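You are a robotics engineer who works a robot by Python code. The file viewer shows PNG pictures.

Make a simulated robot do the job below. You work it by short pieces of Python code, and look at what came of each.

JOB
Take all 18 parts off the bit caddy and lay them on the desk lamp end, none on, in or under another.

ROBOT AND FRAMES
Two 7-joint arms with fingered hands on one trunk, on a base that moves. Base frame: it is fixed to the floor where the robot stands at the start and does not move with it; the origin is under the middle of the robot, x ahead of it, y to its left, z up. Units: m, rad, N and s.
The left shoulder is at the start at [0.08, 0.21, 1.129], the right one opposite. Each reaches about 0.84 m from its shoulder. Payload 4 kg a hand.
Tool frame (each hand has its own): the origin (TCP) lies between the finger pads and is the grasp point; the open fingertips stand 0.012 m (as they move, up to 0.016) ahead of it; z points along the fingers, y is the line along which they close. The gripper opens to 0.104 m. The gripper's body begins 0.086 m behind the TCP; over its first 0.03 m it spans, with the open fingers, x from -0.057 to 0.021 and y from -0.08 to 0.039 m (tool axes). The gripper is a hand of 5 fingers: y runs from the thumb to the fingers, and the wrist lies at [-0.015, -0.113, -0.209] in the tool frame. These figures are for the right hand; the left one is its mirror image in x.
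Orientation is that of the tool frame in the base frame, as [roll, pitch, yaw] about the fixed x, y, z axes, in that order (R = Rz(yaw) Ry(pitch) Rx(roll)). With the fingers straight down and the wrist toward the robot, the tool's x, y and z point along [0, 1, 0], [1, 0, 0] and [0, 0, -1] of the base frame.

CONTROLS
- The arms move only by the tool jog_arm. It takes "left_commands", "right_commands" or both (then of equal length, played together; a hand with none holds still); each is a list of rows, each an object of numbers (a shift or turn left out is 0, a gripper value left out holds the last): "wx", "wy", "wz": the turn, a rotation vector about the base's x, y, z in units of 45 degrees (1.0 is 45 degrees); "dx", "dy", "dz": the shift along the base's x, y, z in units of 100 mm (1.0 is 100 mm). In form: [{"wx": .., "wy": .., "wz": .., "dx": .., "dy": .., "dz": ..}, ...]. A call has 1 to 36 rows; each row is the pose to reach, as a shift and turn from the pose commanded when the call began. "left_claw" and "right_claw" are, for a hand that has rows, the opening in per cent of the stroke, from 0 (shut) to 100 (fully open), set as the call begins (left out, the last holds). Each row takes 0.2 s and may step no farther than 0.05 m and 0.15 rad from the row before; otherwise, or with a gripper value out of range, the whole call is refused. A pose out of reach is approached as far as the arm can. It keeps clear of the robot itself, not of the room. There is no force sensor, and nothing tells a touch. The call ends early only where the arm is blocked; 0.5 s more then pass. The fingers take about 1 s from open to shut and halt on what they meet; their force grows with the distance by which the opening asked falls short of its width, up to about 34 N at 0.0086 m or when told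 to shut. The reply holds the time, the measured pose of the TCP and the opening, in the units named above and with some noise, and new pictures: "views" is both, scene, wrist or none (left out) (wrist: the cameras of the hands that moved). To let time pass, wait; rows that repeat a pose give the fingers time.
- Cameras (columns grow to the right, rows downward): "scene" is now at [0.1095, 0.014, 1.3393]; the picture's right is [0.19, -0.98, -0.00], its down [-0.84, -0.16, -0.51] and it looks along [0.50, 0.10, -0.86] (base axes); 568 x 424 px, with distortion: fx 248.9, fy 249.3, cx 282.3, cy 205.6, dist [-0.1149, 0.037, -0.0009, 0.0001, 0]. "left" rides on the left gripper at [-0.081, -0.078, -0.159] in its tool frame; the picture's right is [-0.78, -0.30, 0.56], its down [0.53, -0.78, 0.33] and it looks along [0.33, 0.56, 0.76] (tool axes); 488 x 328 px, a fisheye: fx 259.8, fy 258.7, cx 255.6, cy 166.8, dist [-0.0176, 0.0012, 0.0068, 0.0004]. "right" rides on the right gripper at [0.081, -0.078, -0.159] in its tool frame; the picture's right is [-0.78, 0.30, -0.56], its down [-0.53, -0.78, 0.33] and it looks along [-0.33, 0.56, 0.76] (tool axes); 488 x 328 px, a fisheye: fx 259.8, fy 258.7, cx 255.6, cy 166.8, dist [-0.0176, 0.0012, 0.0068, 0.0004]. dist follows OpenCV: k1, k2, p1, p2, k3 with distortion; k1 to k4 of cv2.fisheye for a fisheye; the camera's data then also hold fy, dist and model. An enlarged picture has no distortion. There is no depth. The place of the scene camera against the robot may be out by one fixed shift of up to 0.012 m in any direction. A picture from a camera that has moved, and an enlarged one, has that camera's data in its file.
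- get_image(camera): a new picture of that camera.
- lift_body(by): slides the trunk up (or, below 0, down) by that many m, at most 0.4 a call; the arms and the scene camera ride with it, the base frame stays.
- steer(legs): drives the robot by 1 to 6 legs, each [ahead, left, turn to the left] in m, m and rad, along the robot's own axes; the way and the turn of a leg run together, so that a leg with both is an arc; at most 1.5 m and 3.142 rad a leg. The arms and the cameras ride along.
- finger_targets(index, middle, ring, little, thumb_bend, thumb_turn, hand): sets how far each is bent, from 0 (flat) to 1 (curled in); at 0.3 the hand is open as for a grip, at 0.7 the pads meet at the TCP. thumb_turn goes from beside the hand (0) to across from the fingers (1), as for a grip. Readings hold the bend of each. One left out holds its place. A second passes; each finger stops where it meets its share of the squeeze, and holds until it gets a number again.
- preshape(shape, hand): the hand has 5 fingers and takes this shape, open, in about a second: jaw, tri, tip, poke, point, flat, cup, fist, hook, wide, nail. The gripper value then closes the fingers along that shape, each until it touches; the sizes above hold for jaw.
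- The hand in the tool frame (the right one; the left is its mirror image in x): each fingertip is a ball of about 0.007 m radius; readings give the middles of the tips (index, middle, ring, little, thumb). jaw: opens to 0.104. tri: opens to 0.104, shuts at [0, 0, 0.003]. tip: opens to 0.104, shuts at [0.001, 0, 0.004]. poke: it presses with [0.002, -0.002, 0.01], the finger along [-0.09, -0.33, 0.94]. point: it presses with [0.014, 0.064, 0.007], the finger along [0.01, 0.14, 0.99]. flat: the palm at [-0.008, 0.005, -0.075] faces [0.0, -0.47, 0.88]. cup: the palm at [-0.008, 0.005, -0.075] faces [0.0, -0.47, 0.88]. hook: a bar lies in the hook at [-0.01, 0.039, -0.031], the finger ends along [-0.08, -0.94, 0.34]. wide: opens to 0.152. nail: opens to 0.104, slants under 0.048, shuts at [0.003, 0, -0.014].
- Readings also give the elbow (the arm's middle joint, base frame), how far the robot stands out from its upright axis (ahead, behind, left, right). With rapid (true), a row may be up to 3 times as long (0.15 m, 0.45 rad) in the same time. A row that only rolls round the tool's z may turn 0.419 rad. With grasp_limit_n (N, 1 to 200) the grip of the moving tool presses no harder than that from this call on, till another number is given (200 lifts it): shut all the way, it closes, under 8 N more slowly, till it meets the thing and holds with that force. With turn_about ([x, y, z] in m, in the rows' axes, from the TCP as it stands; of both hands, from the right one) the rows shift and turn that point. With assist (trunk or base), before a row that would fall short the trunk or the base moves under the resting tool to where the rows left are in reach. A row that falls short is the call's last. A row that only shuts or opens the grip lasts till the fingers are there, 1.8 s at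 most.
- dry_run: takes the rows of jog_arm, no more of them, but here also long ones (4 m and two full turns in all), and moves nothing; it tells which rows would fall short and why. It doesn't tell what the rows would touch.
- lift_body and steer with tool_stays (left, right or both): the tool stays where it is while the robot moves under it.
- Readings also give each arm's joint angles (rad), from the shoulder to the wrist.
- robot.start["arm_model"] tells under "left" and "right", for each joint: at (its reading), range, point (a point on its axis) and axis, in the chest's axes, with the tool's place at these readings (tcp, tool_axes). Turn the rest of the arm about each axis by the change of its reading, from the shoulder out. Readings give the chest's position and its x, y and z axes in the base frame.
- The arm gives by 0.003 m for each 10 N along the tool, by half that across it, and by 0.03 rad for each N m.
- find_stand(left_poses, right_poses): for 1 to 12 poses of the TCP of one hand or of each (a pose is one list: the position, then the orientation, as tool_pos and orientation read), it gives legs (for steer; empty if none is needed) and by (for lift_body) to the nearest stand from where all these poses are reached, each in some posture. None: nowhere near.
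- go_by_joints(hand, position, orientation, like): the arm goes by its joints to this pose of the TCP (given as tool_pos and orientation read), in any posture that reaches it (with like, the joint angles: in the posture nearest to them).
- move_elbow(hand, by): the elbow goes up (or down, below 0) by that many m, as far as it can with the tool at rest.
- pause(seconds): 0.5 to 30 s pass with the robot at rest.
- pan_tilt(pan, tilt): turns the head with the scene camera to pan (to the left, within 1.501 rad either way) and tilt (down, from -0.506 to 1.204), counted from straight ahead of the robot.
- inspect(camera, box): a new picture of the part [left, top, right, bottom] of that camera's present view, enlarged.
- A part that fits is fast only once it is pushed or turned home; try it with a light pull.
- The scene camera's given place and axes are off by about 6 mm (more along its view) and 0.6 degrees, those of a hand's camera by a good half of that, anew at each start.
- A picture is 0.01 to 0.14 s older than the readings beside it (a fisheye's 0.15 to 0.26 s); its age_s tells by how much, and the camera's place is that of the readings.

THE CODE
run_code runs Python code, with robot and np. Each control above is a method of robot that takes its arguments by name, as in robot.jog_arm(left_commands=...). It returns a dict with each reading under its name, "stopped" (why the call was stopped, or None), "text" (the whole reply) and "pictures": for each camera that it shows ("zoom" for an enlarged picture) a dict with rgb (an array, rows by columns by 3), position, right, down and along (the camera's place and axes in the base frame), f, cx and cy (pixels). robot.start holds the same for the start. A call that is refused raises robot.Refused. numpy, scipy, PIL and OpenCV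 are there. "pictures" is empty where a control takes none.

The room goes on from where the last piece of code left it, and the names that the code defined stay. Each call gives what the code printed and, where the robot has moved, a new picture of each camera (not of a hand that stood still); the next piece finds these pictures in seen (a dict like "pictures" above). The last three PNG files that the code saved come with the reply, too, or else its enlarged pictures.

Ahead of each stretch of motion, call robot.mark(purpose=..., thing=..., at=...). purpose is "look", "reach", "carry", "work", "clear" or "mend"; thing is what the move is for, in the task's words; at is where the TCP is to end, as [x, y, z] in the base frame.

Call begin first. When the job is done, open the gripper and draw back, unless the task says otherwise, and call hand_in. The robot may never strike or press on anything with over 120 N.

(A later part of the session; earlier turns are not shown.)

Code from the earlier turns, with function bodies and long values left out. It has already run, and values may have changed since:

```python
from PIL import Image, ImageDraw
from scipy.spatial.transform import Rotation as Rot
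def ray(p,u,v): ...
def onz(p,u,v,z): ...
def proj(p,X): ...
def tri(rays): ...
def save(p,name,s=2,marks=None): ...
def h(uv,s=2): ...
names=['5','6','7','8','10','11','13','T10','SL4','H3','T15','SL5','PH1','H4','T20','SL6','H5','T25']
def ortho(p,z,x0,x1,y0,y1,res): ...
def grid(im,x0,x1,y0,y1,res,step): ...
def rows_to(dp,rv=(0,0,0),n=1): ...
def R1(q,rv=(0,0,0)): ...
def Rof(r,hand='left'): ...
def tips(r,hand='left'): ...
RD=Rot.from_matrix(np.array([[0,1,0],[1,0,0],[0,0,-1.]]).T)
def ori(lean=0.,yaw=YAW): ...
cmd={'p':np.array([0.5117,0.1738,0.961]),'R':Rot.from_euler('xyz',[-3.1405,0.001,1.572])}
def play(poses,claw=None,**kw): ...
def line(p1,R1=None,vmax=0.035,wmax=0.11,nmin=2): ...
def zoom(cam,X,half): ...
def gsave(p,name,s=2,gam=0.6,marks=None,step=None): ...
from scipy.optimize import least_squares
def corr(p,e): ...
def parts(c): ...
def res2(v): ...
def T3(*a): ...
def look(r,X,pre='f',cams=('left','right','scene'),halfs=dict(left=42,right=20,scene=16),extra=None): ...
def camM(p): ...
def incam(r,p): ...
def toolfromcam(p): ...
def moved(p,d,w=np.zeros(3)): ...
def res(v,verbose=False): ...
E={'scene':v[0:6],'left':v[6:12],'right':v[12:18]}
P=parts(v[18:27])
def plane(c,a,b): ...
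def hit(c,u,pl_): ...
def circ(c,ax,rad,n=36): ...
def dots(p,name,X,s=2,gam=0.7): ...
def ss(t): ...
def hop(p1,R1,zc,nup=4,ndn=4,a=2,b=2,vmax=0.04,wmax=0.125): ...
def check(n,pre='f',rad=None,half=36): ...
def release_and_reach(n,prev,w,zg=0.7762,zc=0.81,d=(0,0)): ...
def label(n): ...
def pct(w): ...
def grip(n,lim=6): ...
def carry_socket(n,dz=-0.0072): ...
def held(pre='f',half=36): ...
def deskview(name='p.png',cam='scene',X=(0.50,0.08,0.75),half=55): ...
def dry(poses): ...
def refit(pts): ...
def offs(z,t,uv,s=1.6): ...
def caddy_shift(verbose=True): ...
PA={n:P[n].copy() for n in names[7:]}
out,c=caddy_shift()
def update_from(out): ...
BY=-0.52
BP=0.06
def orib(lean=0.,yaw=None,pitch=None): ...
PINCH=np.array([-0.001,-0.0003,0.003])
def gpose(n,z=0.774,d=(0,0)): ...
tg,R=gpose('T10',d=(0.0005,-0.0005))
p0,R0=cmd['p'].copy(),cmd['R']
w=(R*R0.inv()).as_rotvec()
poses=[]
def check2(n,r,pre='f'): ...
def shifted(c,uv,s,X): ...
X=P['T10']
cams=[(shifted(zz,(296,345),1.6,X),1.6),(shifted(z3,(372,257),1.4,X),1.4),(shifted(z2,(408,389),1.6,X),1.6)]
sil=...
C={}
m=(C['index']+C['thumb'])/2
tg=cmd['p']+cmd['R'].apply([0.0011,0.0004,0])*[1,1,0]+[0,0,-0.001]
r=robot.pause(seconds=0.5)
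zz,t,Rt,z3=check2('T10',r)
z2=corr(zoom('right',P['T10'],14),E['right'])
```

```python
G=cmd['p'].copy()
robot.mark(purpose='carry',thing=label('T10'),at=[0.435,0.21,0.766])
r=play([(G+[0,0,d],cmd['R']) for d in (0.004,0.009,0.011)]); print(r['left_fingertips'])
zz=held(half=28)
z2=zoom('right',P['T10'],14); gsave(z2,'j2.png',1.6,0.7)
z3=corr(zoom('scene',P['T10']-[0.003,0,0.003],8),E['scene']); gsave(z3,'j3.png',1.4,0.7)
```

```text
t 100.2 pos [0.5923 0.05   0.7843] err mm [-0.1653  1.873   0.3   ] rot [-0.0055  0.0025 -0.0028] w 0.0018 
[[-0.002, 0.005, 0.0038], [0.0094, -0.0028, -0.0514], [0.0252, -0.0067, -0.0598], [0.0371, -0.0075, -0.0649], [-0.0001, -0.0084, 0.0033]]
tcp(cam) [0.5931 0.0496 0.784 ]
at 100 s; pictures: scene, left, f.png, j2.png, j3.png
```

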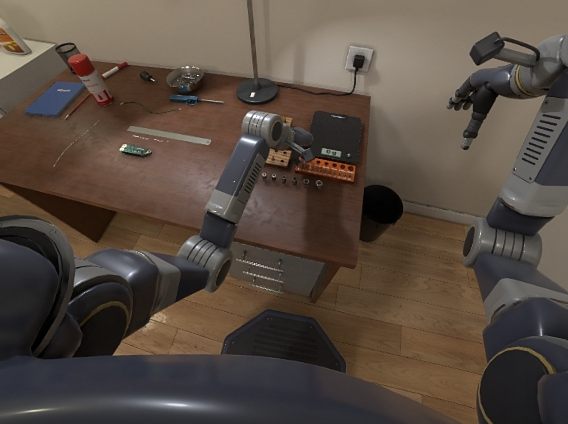

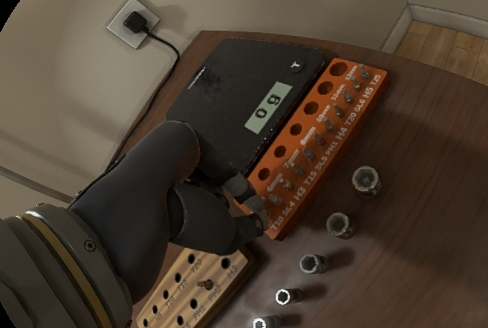

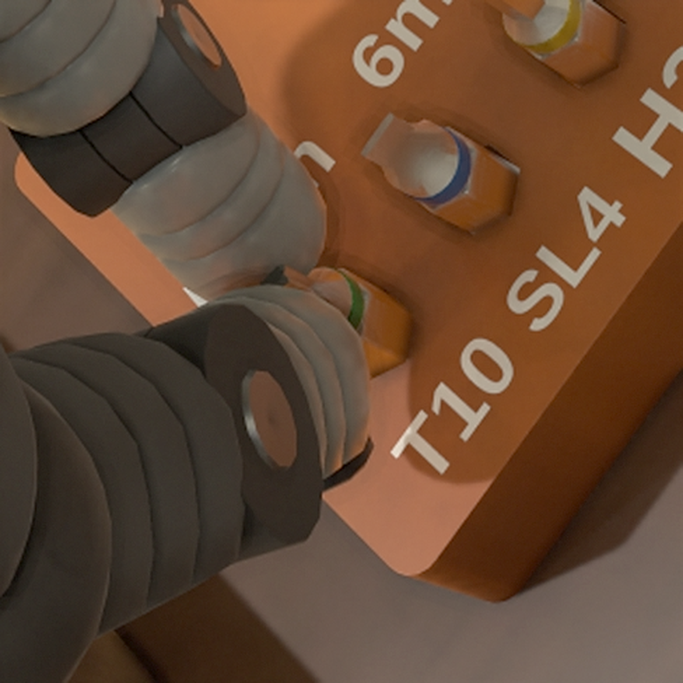

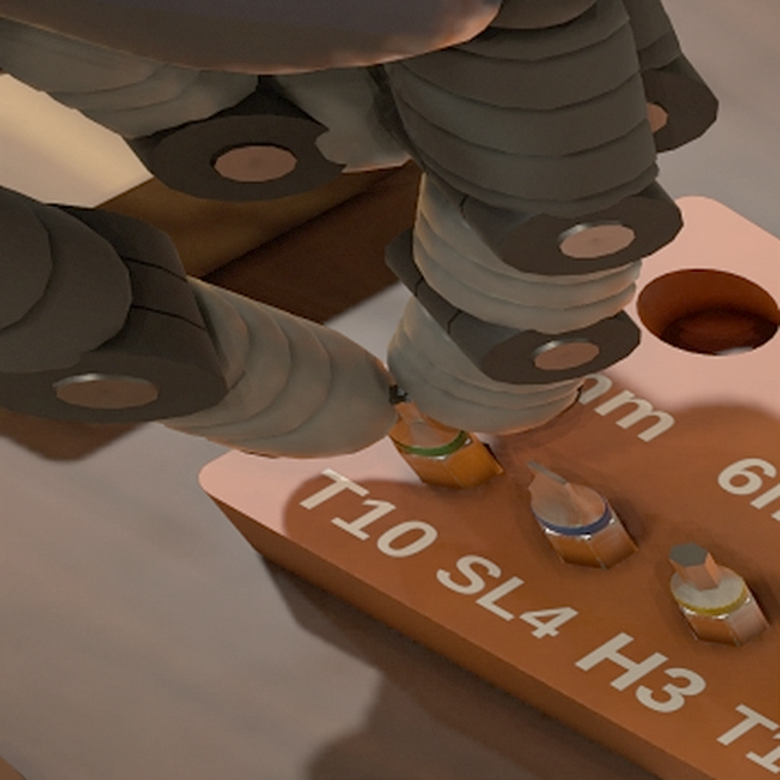

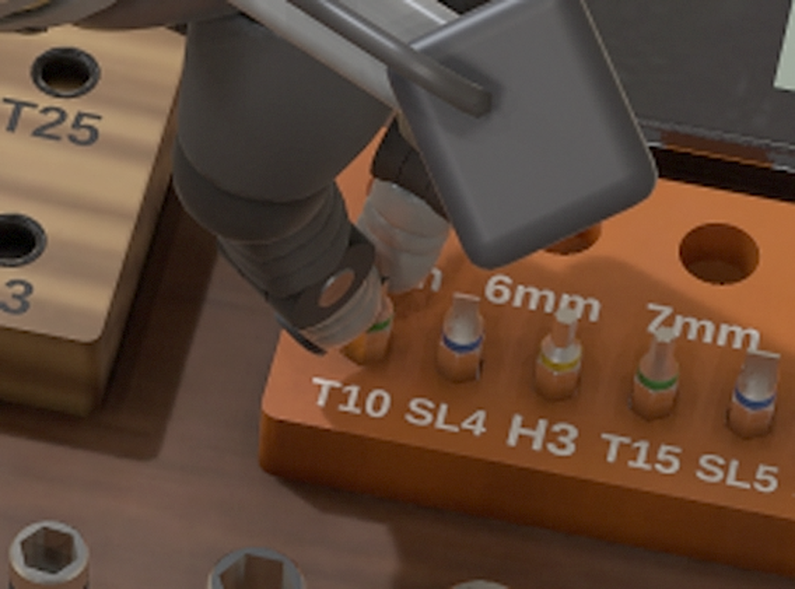

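```python
tg,R=gpose('T10',z=0.7775,d=(0.0005,-0.0002))
robot.mark(purpose='mend',thing=label('T10'),at=[float(x) for x in tg])
p0=cmd['p'].copy()
r=play([(p0+(tg-p0)*b,R) for b in (0.0,0.5,1,1,1)],claw=pct(0.010)); print(r['left_fingertips'])
zz,t,Rt,z3=check2('T10',r)
z2=corr(zoom('right',P['T10'],14),E['right']); gsave(z2,'j2.png',1.6,0.7)
```

```text
t 102.0 pos [0.5895 0.0483 0.7788] err mm [-2.0722  0.6292  1.3   ] rot [-0.0055  0.0025 -0.0028] w 0.0114 
[[-0.0009, 0.0126, 0.0043], [0.009, -0.0044, -0.0469], [0.0254, -0.0068, -0.0557], [0.0361, -0.0078, -0.0619], [0.0, -0.0131, 0.003]]
tcp(cam) [0.5892 0.0493 0.7786] pinch [0.5885 0.0485 0.7756] part [0.5905 0.0471 0.78  ]
at 102 s; pictures: scene, left, f1.png, f2.png, j2.png
```

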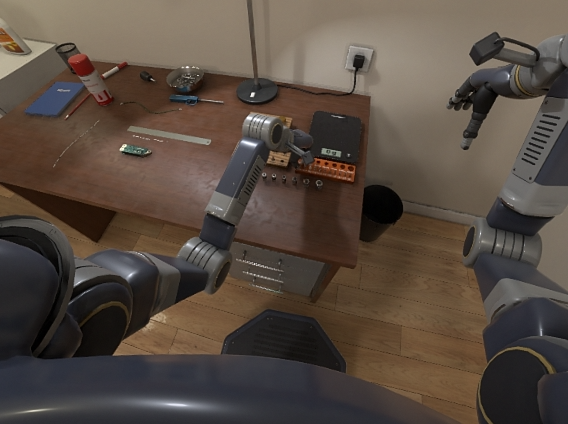

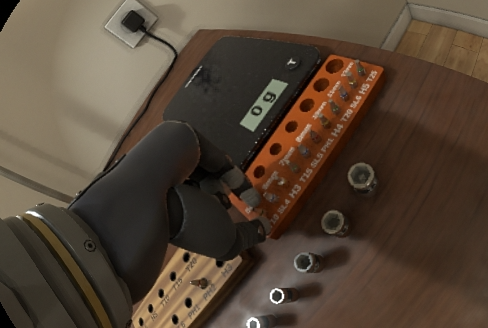

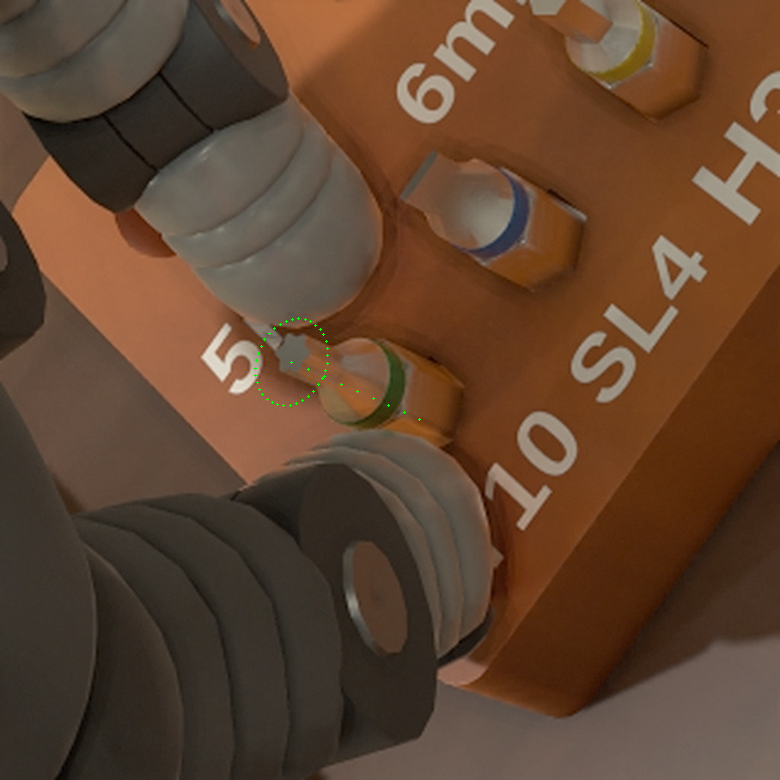

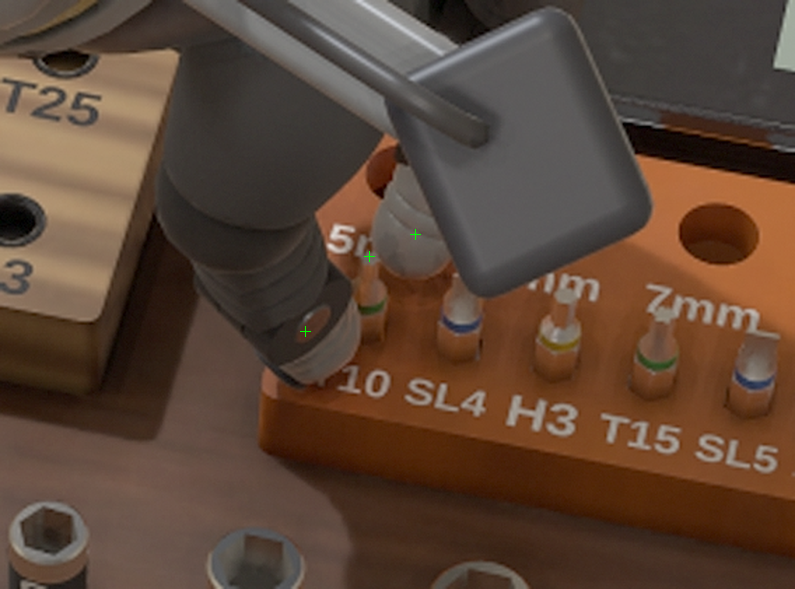

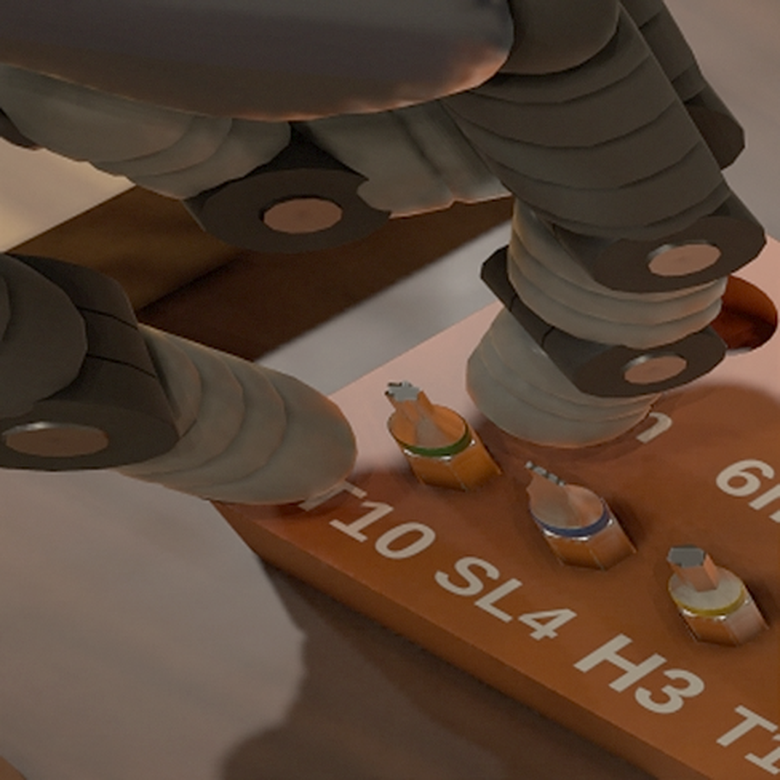

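```python
def tipfit(X,tipuv,sil):
    cams=[(shifted(c,uv,s,X),s) for c,uv,s in zip((zz,z3,z2),tipuv,(1.6,1.4,1.6))]; C={}
    for k,i,rad in (('index',0,0.0072),('thumb',4,0.0077)):
        def f(x): return np.r_[[np.linalg.norm(np.cross(x[:3]-o,d))-x[3] for (c,s),pts in zip(cams,sil[k]) for o,d in (ray(c,*h(p_,s)) for p_ in pts)],(x[3]-rad)*0.7]
        so=least_squares(f,np.r_[tips(r)[i],rad],x_scale=0.001); C[k]=so.x[:3]
        print(k,so.x,'rms',np.sqrt((so.fun**2).mean()),'by readings',tips(r)[i],'by cam',t+Rt.apply(r['left_fingertips'][i]))
    m=(C['index']+C['thumb'])/2; print('mid - bit (tool axes) mm',Rt.inv().apply(m-np.r_[X[:2],m[2]])*1000,'z',m[2], 'line dir',Rt.inv().apply(C['index']-C['thumb']))
    return C
C=tipfit(P['T10'],[(294,353),(372,260),(403,391)],{'index':[[(382,235),(370,283),(340,312),(290,325),(245,315),(205,280)],[(374,225),(378,252),(395,273),(415,279),(440,270)],[(467,375),(478,412),(520,440),(565,447),(615,438),(650,415)]],
'thumb':[[(385,430),(430,440),(465,470),(488,520),(492,570)],[(360,325),(355,352),(338,372)],[(325,397),(352,428),(355,460),(330,490),(285,503)]]})
```

```text
cam shift mm [ 1.118  -0.9322  0.7221]
 cam shift mm [0.3721 0.4272 0.3444]
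 cam shift mm [-0.1076  0.5856  0.2971]
index [0.6007 0.041  0.776  0.0071] rms 0.0002518630525384888 by readings [0.6002 0.0411 0.7753] by cam [0.5998 0.0421 0.775 ]
thumb [0.5795 0.0544 0.7749 0.0076] rms 0.00013817296291295943 by readings [0.5783 0.0547 0.775 ] by cam [0.5779 0.0557 0.7748]
mid - bit (tool axes) mm [ 0.3557 -0.6455 -0.041 ] z 0.775485079529874 line dir [-0.0011  0.0251  0.0004]
at 102 s; pictures: none, as the robot has not moved
```

```python
tg=cmd['p']+cmd['R'].apply([-0.0002,0.0007,0])*[1,1,0]+[0,0,0.0022]
r=play([(tg,cmd['R'])])
r=play([(tg,cmd['R'])],claw=0,grasp_limit_n=4); print(r['left_fingertips'],r['left_bend'])
r=robot.pause(seconds=0.6); print(r['clock'],r['left_tool_pos'],r['left_orientation'],r['left_width'],r['left_fingertips'],r['left_bend'])
zz,t,Rt,z3=check2('T10',r)
z2=corr(zoom('right',P['T10'],14),E['right']); gsave(z2,'j2.png',1.6,0.7)
```

```text
t 102.7 pos [0.5913 0.0465 0.7804] err mm [-0.7792 -0.65    0.7   ] rot [-0.0055  0.0025 -0.0028] w 0.0114 
t 104.0 pos [0.5913 0.0463 0.7808] err mm [-0.7792 -0.85    1.1   ] rot [-0.0038  0.0015 -0.0008] w 0.0 
[[-0.0022, 0.0034, 0.004], [0.0085, -0.0043, -0.0519], [0.0242, -0.007, -0.0598], [0.0361, -0.0083, -0.0658], [-0.0007, -0.01, 0.003]] [0.68, 0.96, 0.98, 0.99, 0.68, 1.0]
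104.6 [0.5913, 0.0465, 0.7806] [3.081, 0.004, 1.05] 0.0 [[-0.0022, 0.0034, 0.004], [0.0084, -0.0045, -0.0522], [0.025, -0.0051, -0.0597], [0.0364, -0.0071, -0.0664], [-0.0007, -0.01, 0.003]] [0.68, 0.97, 0.98, 1.0, 0.68, 1.0]
tcp(cam) [0.59   0.0483 0.7809] pinch [0.5894 0.0475 0.7779] part [0.5905 0.0471 0.78  ]
at 105 s; pictures: scene, left, f1.png, f2.png, j2.png
```

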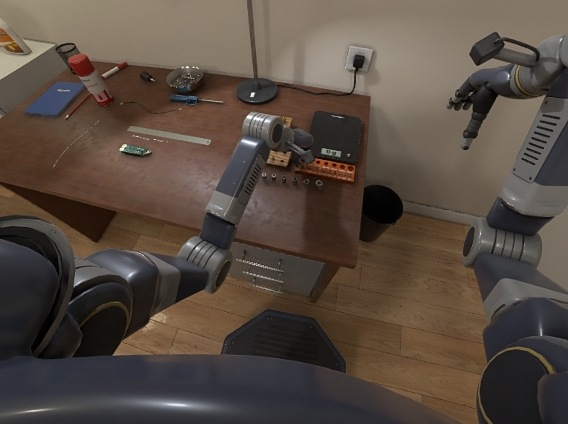

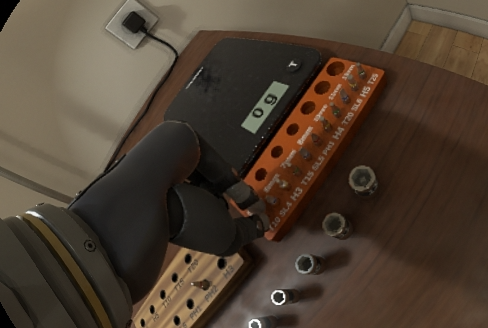

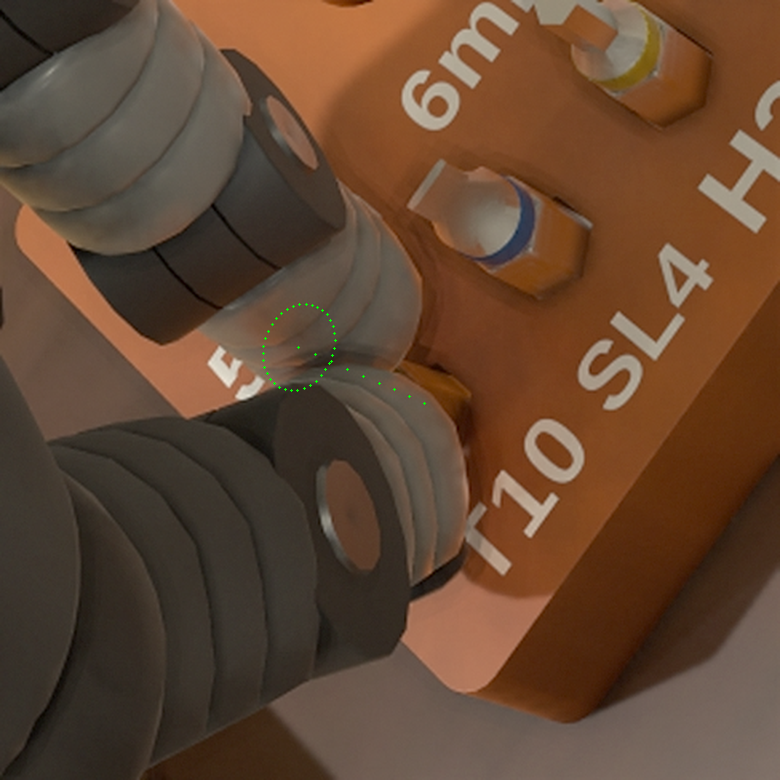

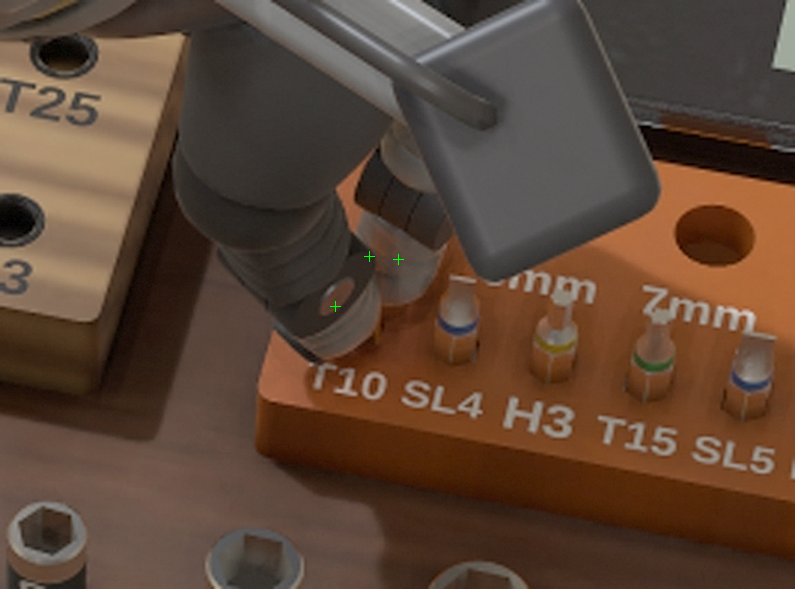

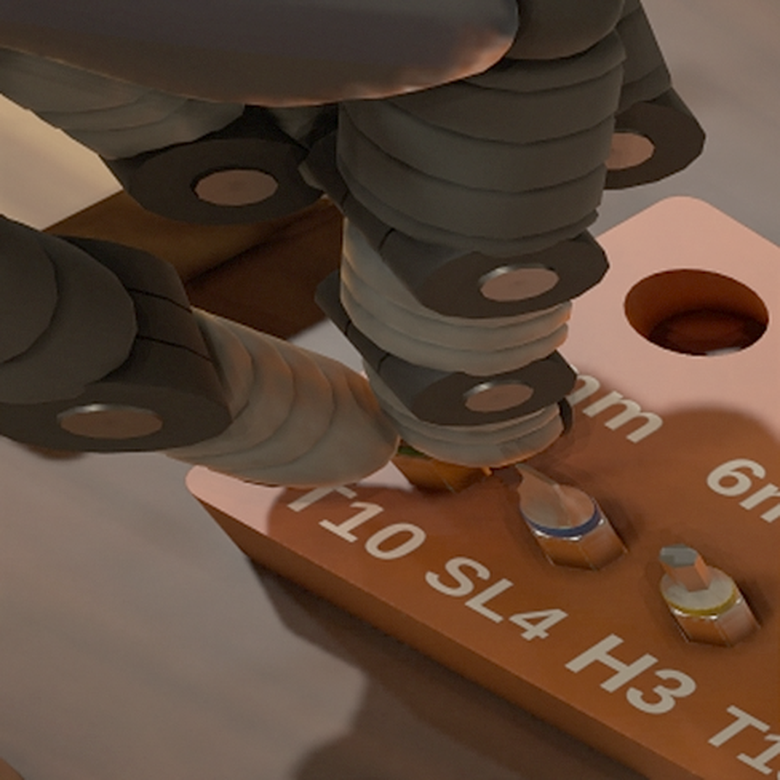

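```python
G=cmd['p'].copy()
robot.mark(purpose='carry',thing=label('T10'),at=[0.435,0.21,0.766])
r=play([(G+[0,0,d],cmd['R']) for d in (0.001,0.0025,0.0045,0.007,0.008)]); print(r['left_fingertips'])
zz=held(half=28)
z2=zoom('right',P['T10'],14); gsave(z2,'j2.png',1.6,0.7)
z3=corr(zoom('scene',P['T10']-[0.003,0,0.003],8),E['scene']); gsave(z3,'j3.png',1.4,0.7)
```

```text
t 106.0 pos [0.591  0.0486 0.788 ] err mm [-1.0792  1.45    0.3   ] rot [-0.0033  0.0023 -0.0018] w 0.0 
[[-0.0024, 0.0001, 0.0027], [0.0089, -0.0023, -0.0543], [0.0251, -0.0054, -0.0609], [0.0363, -0.0072, -0.0673], [0.0007, -0.0084, 0.0031]]
tcp(cam) [0.5917 0.0493 0.7891]
at 111 s; pictures: scene, left, f.png, j2.png, j3.png
```

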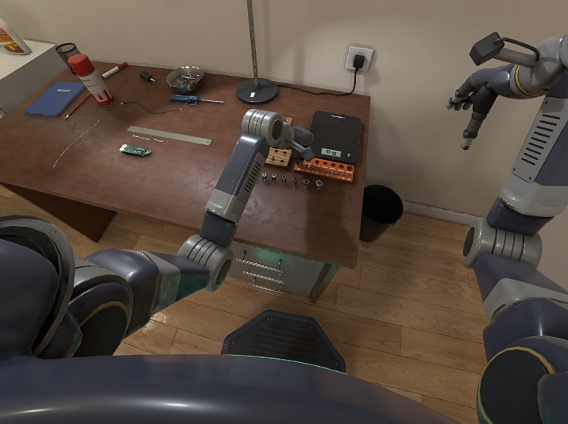

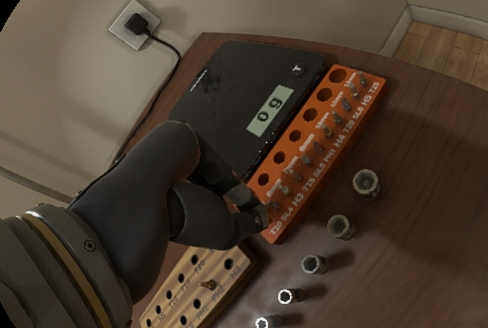

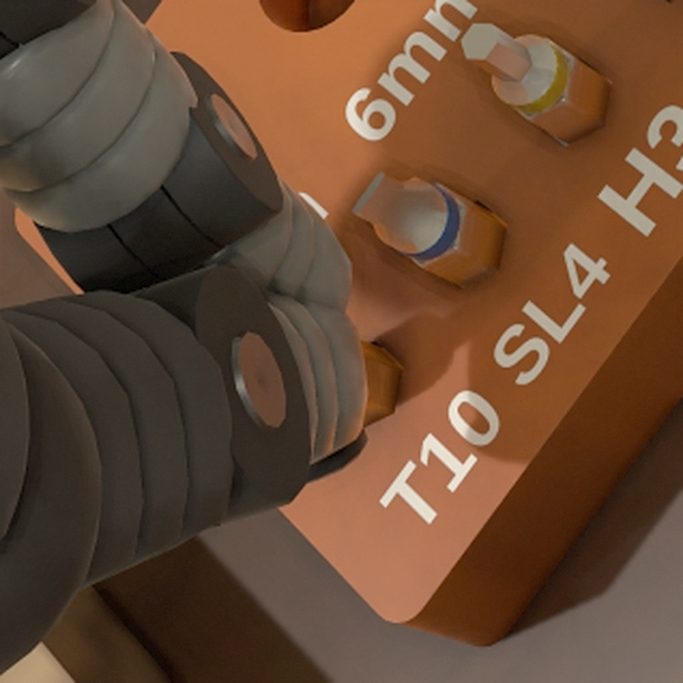

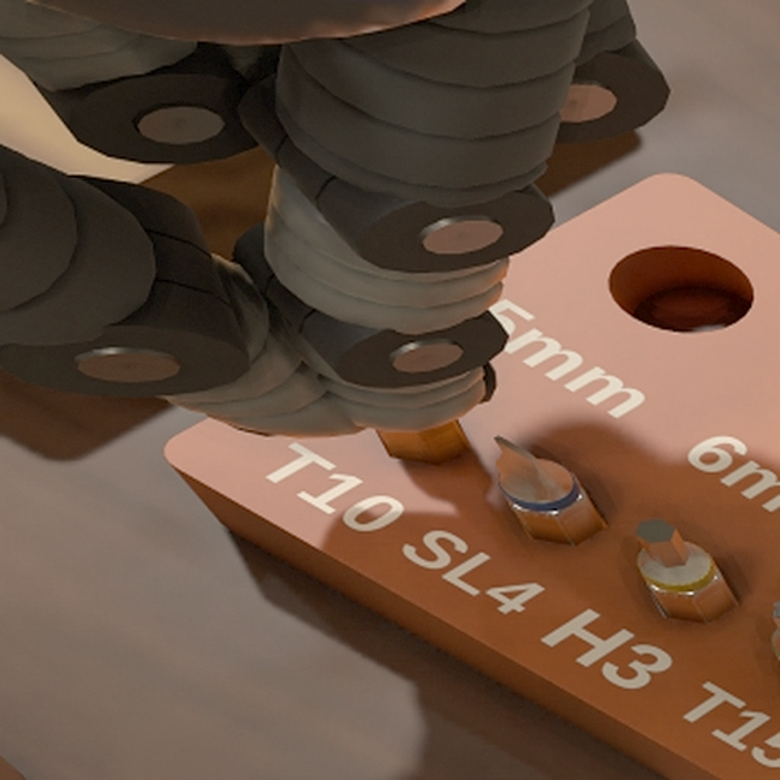

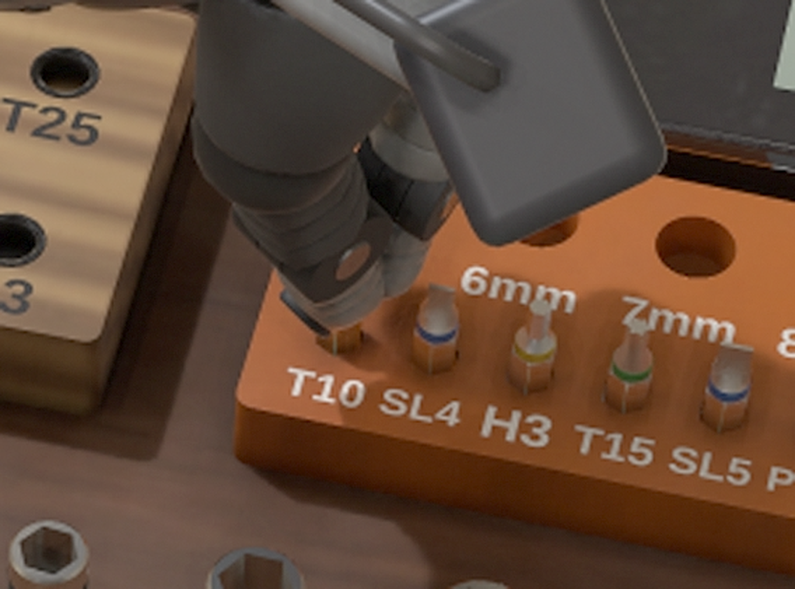

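```python
out,c=caddy_shift(); gsave(c,'k1.png',2,0.8)
z3=corr(zoom('scene',P['T10']+[0,0.004,-0.008],5),E['scene']); gsave(z3,'j3.png',1.4,0.7)
```

```text
[[ 0.015   0.0008  0.0076  0.9532]
 [-0.01    0.0004  0.0076  0.9557]
 [-0.035   0.      0.0076  0.942 ]
 [-0.06   -0.0004  0.008   0.8968]
 [-0.085  -0.0004  0.008   0.8712]
 [-0.105  -0.0008  0.008   0.9522]]
at 115 s; pictures: k1.png, j3.png
```

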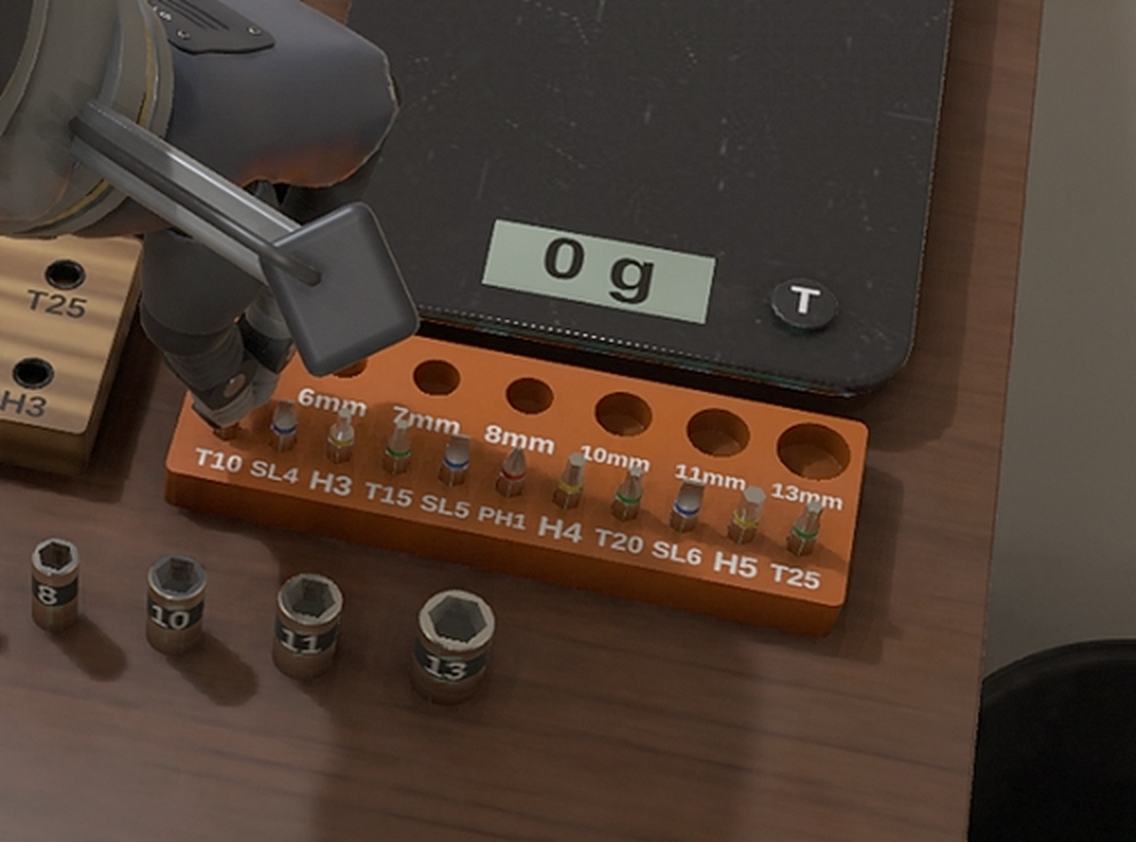

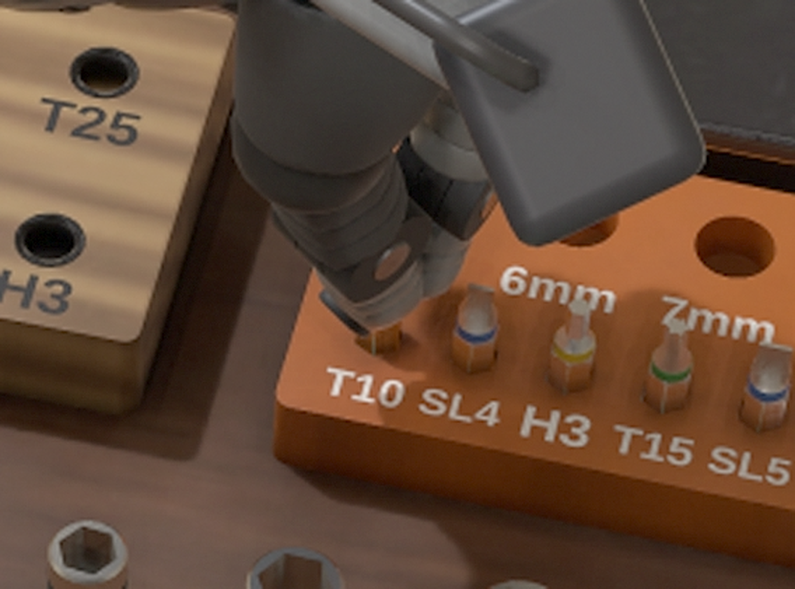

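```python
G=cmd['p'].copy()
r=play([(G+[0,0,d],cmd['R']) for d in (0.003,0.008,0.013,0.016)]); print(r['left_fingertips'])
zz=held(half=28)
z3=corr(zoom('scene',P['T10']+[0,0.004,0.0],8),E['scene']); gsave(z3,'j3.png',1.4,0.7)
```

```text
t 118.1 pos [0.5905 0.0468 0.8055] err mm [-1.5792 -0.35    1.8   ] rot [-0.0038  0.0015  0.0012] w 0.0 
[[-0.0022, 0.0011, 0.0028], [0.0094, -0.0045, -0.0483], [0.0248, -0.0066, -0.0571], [0.0361, -0.0084, -0.0612], [0.0012, -0.0066, 0.0041]]
tcp(cam) [0.5919 0.0473 0.8038]
at 121 s; pictures: scene, left, f.png, j3.png
```

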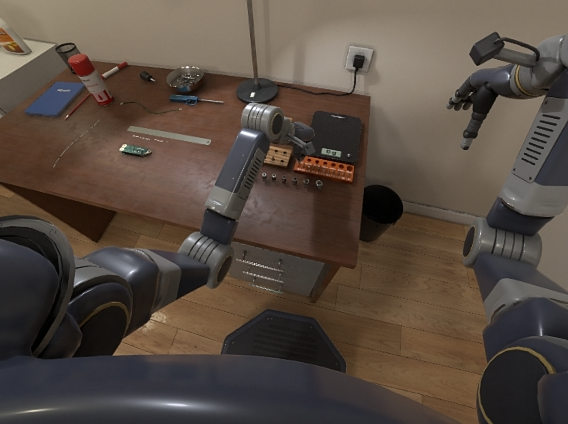

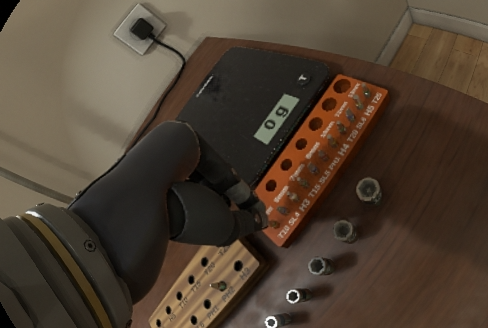

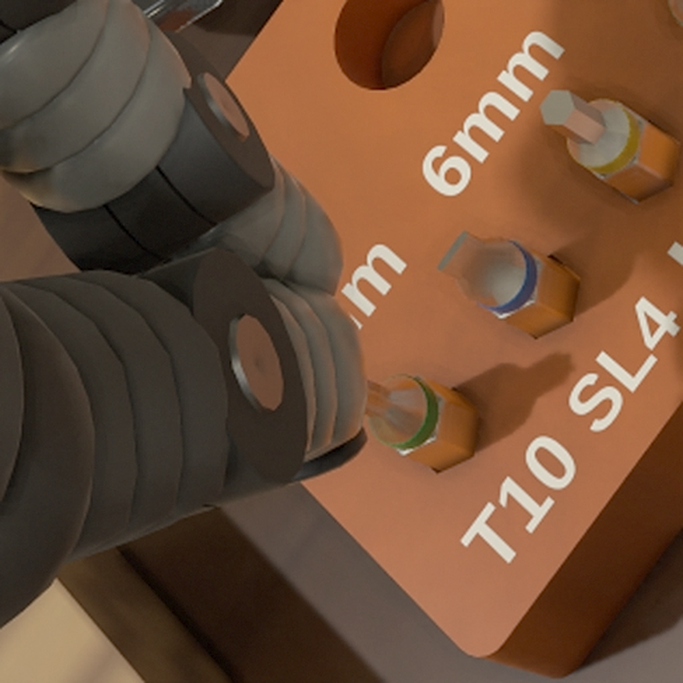

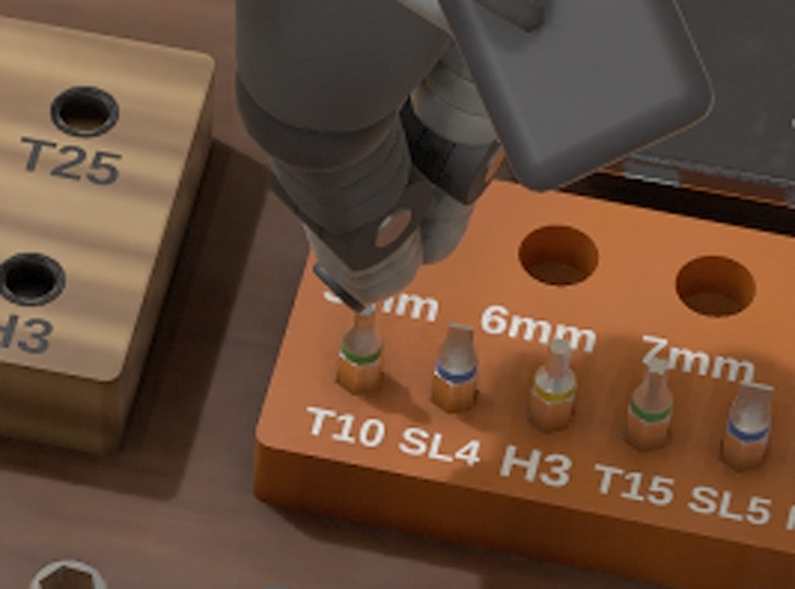

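```python
update_from(out); print(P['H5'])
tg,R=gpose('H5',z=0.7773,d=(0.0005,-0.0005))
robot.mark(purpose='reach',thing=label('H5'),at=[float(x) for x in tg])
poses=hop(tg,R,0.804,nup=1,ndn=5,a=0,b=3); poses.append(poses[-1])
r=play(poses,claw=pct(0.012)); print(r['left_fingertips'],r['chest position'])
zz,t,Rt,z3=check2('H5',r)
z2=corr(zoom('right',P['H5'],14),E['right']); gsave(z2,'j2.png',1.6,0.7)
```

```text
[ 0.5825 -0.0833  0.78  ]
t 124.0 pos [ 0.5817 -0.0821  0.778 ] err mm [-1.9136  0.9295  0.7   ] rot [ 0.0006 -0.001   0.0002] w 0.0121 
[[-0.0006, 0.0119, 0.0039], [0.0091, -0.0028, -0.0473], [0.0248, -0.0066, -0.0571], [0.0361, -0.0084, -0.0612], [-0.0005, -0.0137, 0.0031]] [0.0038, -0.0008, 1.1287]
tcp(cam) [ 0.5834 -0.0809  0.7771] pinch [ 0.5828 -0.0817  0.7741] part [ 0.5825 -0.0833  0.78  ]
at 124 s; pictures: scene, left, f1.png, f2.png, j2.png
```

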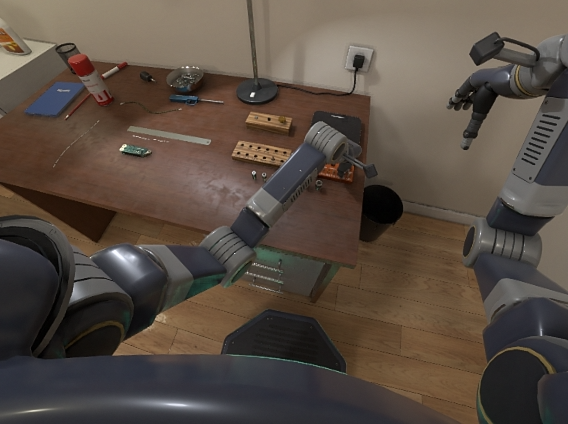

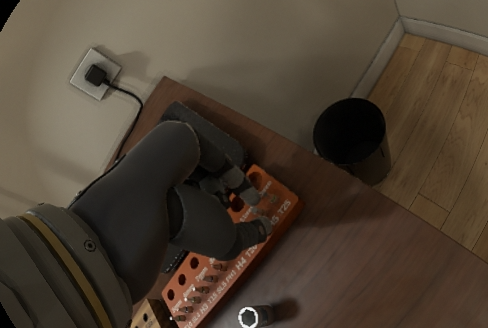

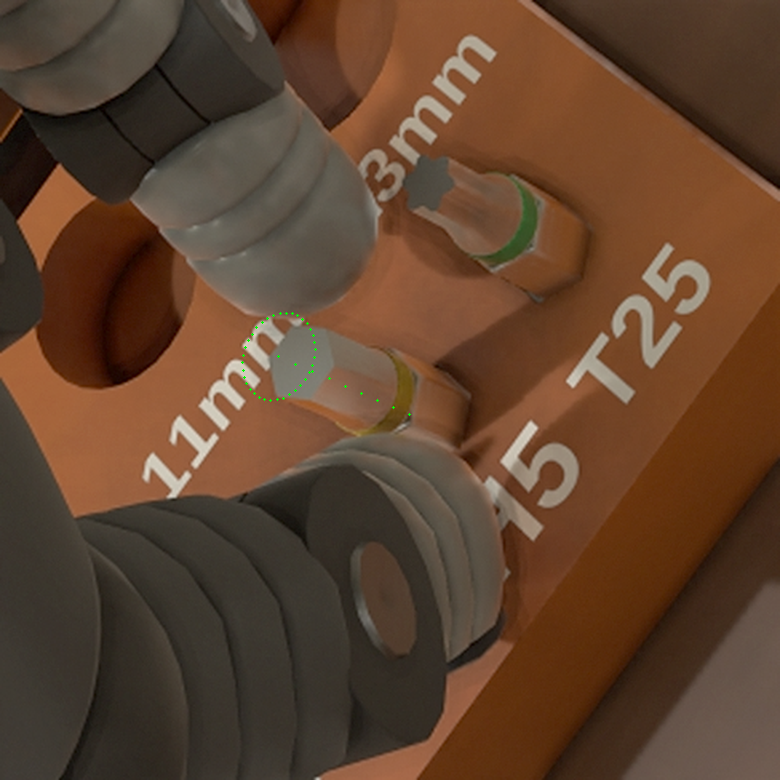

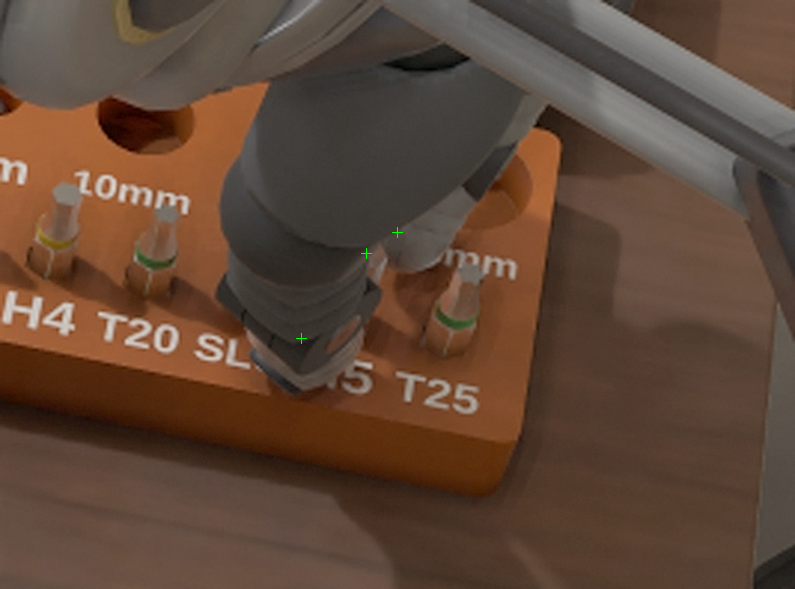

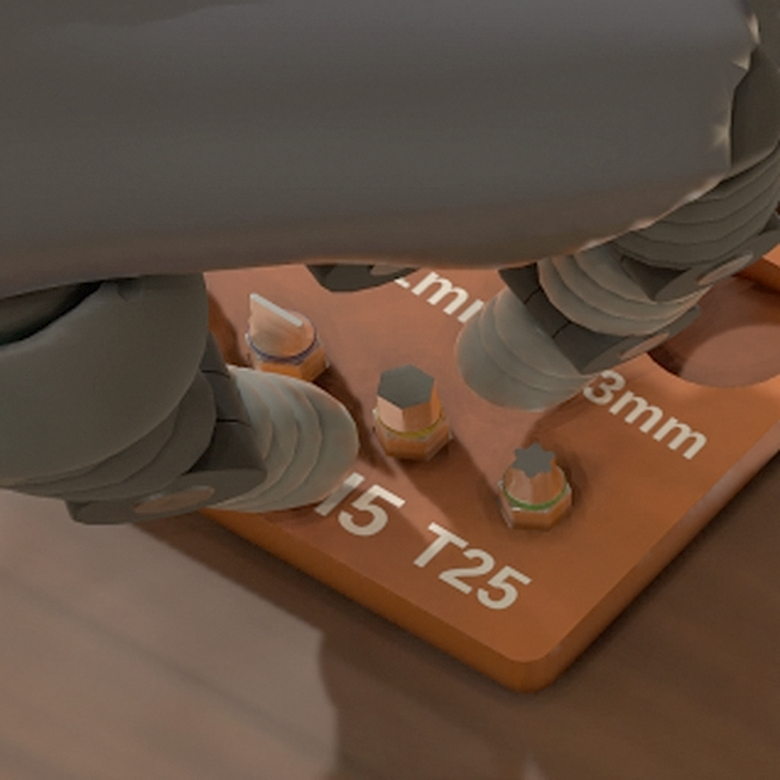

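```python
BY=-0.04
tg,R=gpose('H5',z=0.7778,d=(0.0003,-0.001))
poses=line(tg,R,wmax=0.14); poses.append(poses[-1])
r=play(poses); print(r['left_fingertips'],r['chest position'])
zz,t,Rt,z3=check2('H5',r)
z2=corr(zoom('right',P['H5'],14),E['right']); gsave(z2,'j2.png',1.6,0.7)
```

```text
t 125.5 pos [ 0.5817 -0.0826  0.7781] err mm [-1.2724  0.7435  0.3   ] rot [0.     0.0004 0.0002] w 0.0121 
[[-0.0006, 0.0119, 0.0039], [0.0091, -0.0028, -0.0473], [0.0248, -0.0066, -0.0571], [0.0361, -0.0084, -0.0612], [-0.0005, -0.0137, 0.0031]] [0.0037, -0.001, 1.1287]
tcp(cam) [ 0.5825 -0.0828  0.7788] pinch [ 0.5824 -0.0838  0.7758] part [ 0.5825 -0.0833  0.78  ]
at 126 s; pictures: scene, left, f1.png, f2.png, j2.png
```

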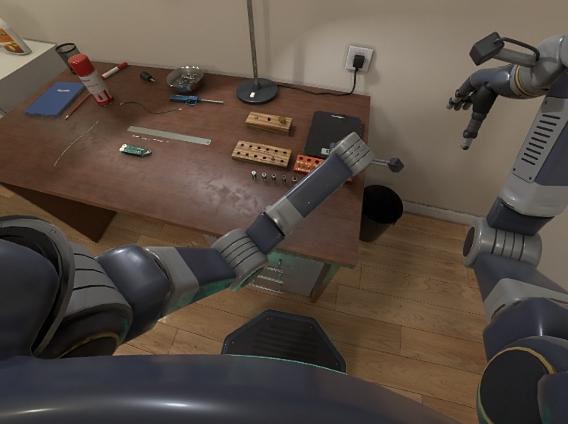

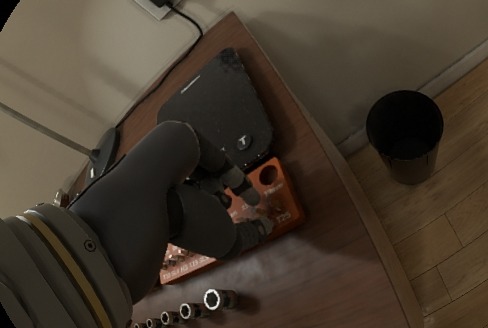

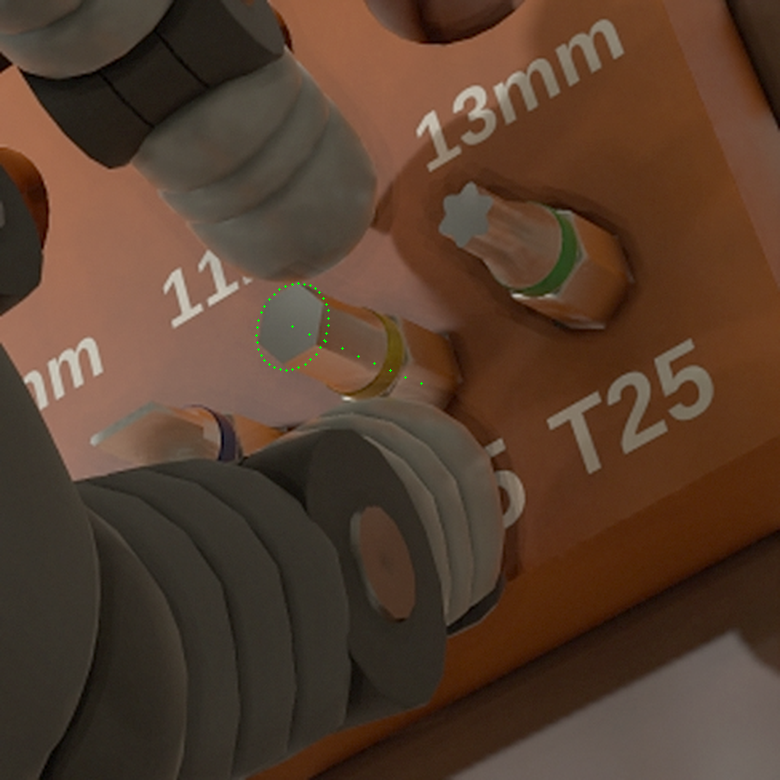

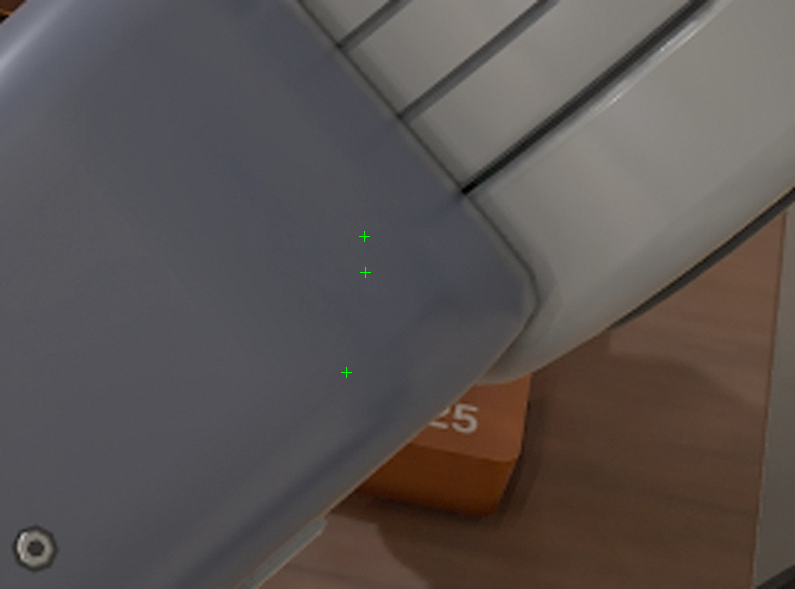

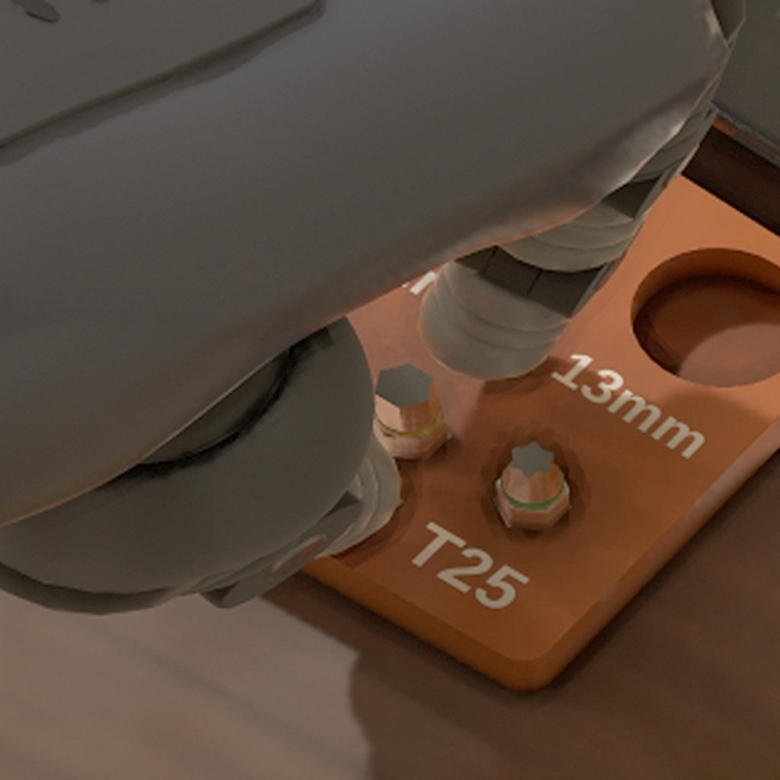

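```python
r=play([(cmd['p'].copy(),cmd['R'])],claw=0,grasp_limit_n=5); print(r['left_fingertips'])
r=robot.pause(seconds=0.5); print(r['left_width'],r['left_fingertips'])
def stack(ims,name,s=1.4,gam=0.7):
    a=np.hstack([(255*(np.asarray(i['rgb'])/255.)**gam).astype(np.uint8) for i in ims]); Image.fromarray(a).resize((int(a.shape[1]*s),int(a.shape[0]*s)),Image.LANCZOS).save(name)
def trio(X): return zoom('left',X,30),zoom('right',X,14),zoom('scene',[0.57,-0.11,0.76],10)
a=trio(P['H5']-[0,0,0.006])
G=cmd['p'].copy()
robot.mark(purpose='carry',thing=label('H5'),at=[0.475,0.0,0.766])
r=play([(G+[0,0,d],cmd['R']) for d in (0.001,0.003,0.004,0.004)]); print(r['left_fingertips'])
b=trio(P['H5']-[0,0,0.006])
for i in range(3): stack([a[i],b[i]],'m%d.png'%i)
```

```text
t 126.8 pos [ 0.5816 -0.0828  0.7781] err mm [-1.3724  0.5435  0.3   ] rot [-0.001  -0.0006 -0.0038] w 0.0015 
[[-0.0008, 0.008, 0.0043], [0.0088, -0.0023, -0.0528], [0.025, -0.0074, -0.0602], [0.0368, -0.0065, -0.0658], [0.0002, -0.008, 0.0032]]
0.001 [[-0.0007, 0.0072, 0.0047], [0.0083, -0.0026, -0.0559], [0.0249, -0.0073, -0.064], [0.0377, -0.0062, -0.069], [0.0002, -0.008, 0.0032]]
t 128.2 pos [ 0.5816 -0.0837  0.7814] err mm [-1.3724 -0.3565 -0.4   ] rot [-0.001  -0.0006 -0.0038] w 0.0009 
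[[-0.0007, 0.0072, 0.0047], [0.0081, -0.0036, -0.0573], [0.0249, -0.0054, -0.0638], [0.0377, -0.0062, -0.069], [0.0002, -0.008, 0.0032]]
at 128 s; pictures: scene, left, m0.png, m1.png, m2.png
```

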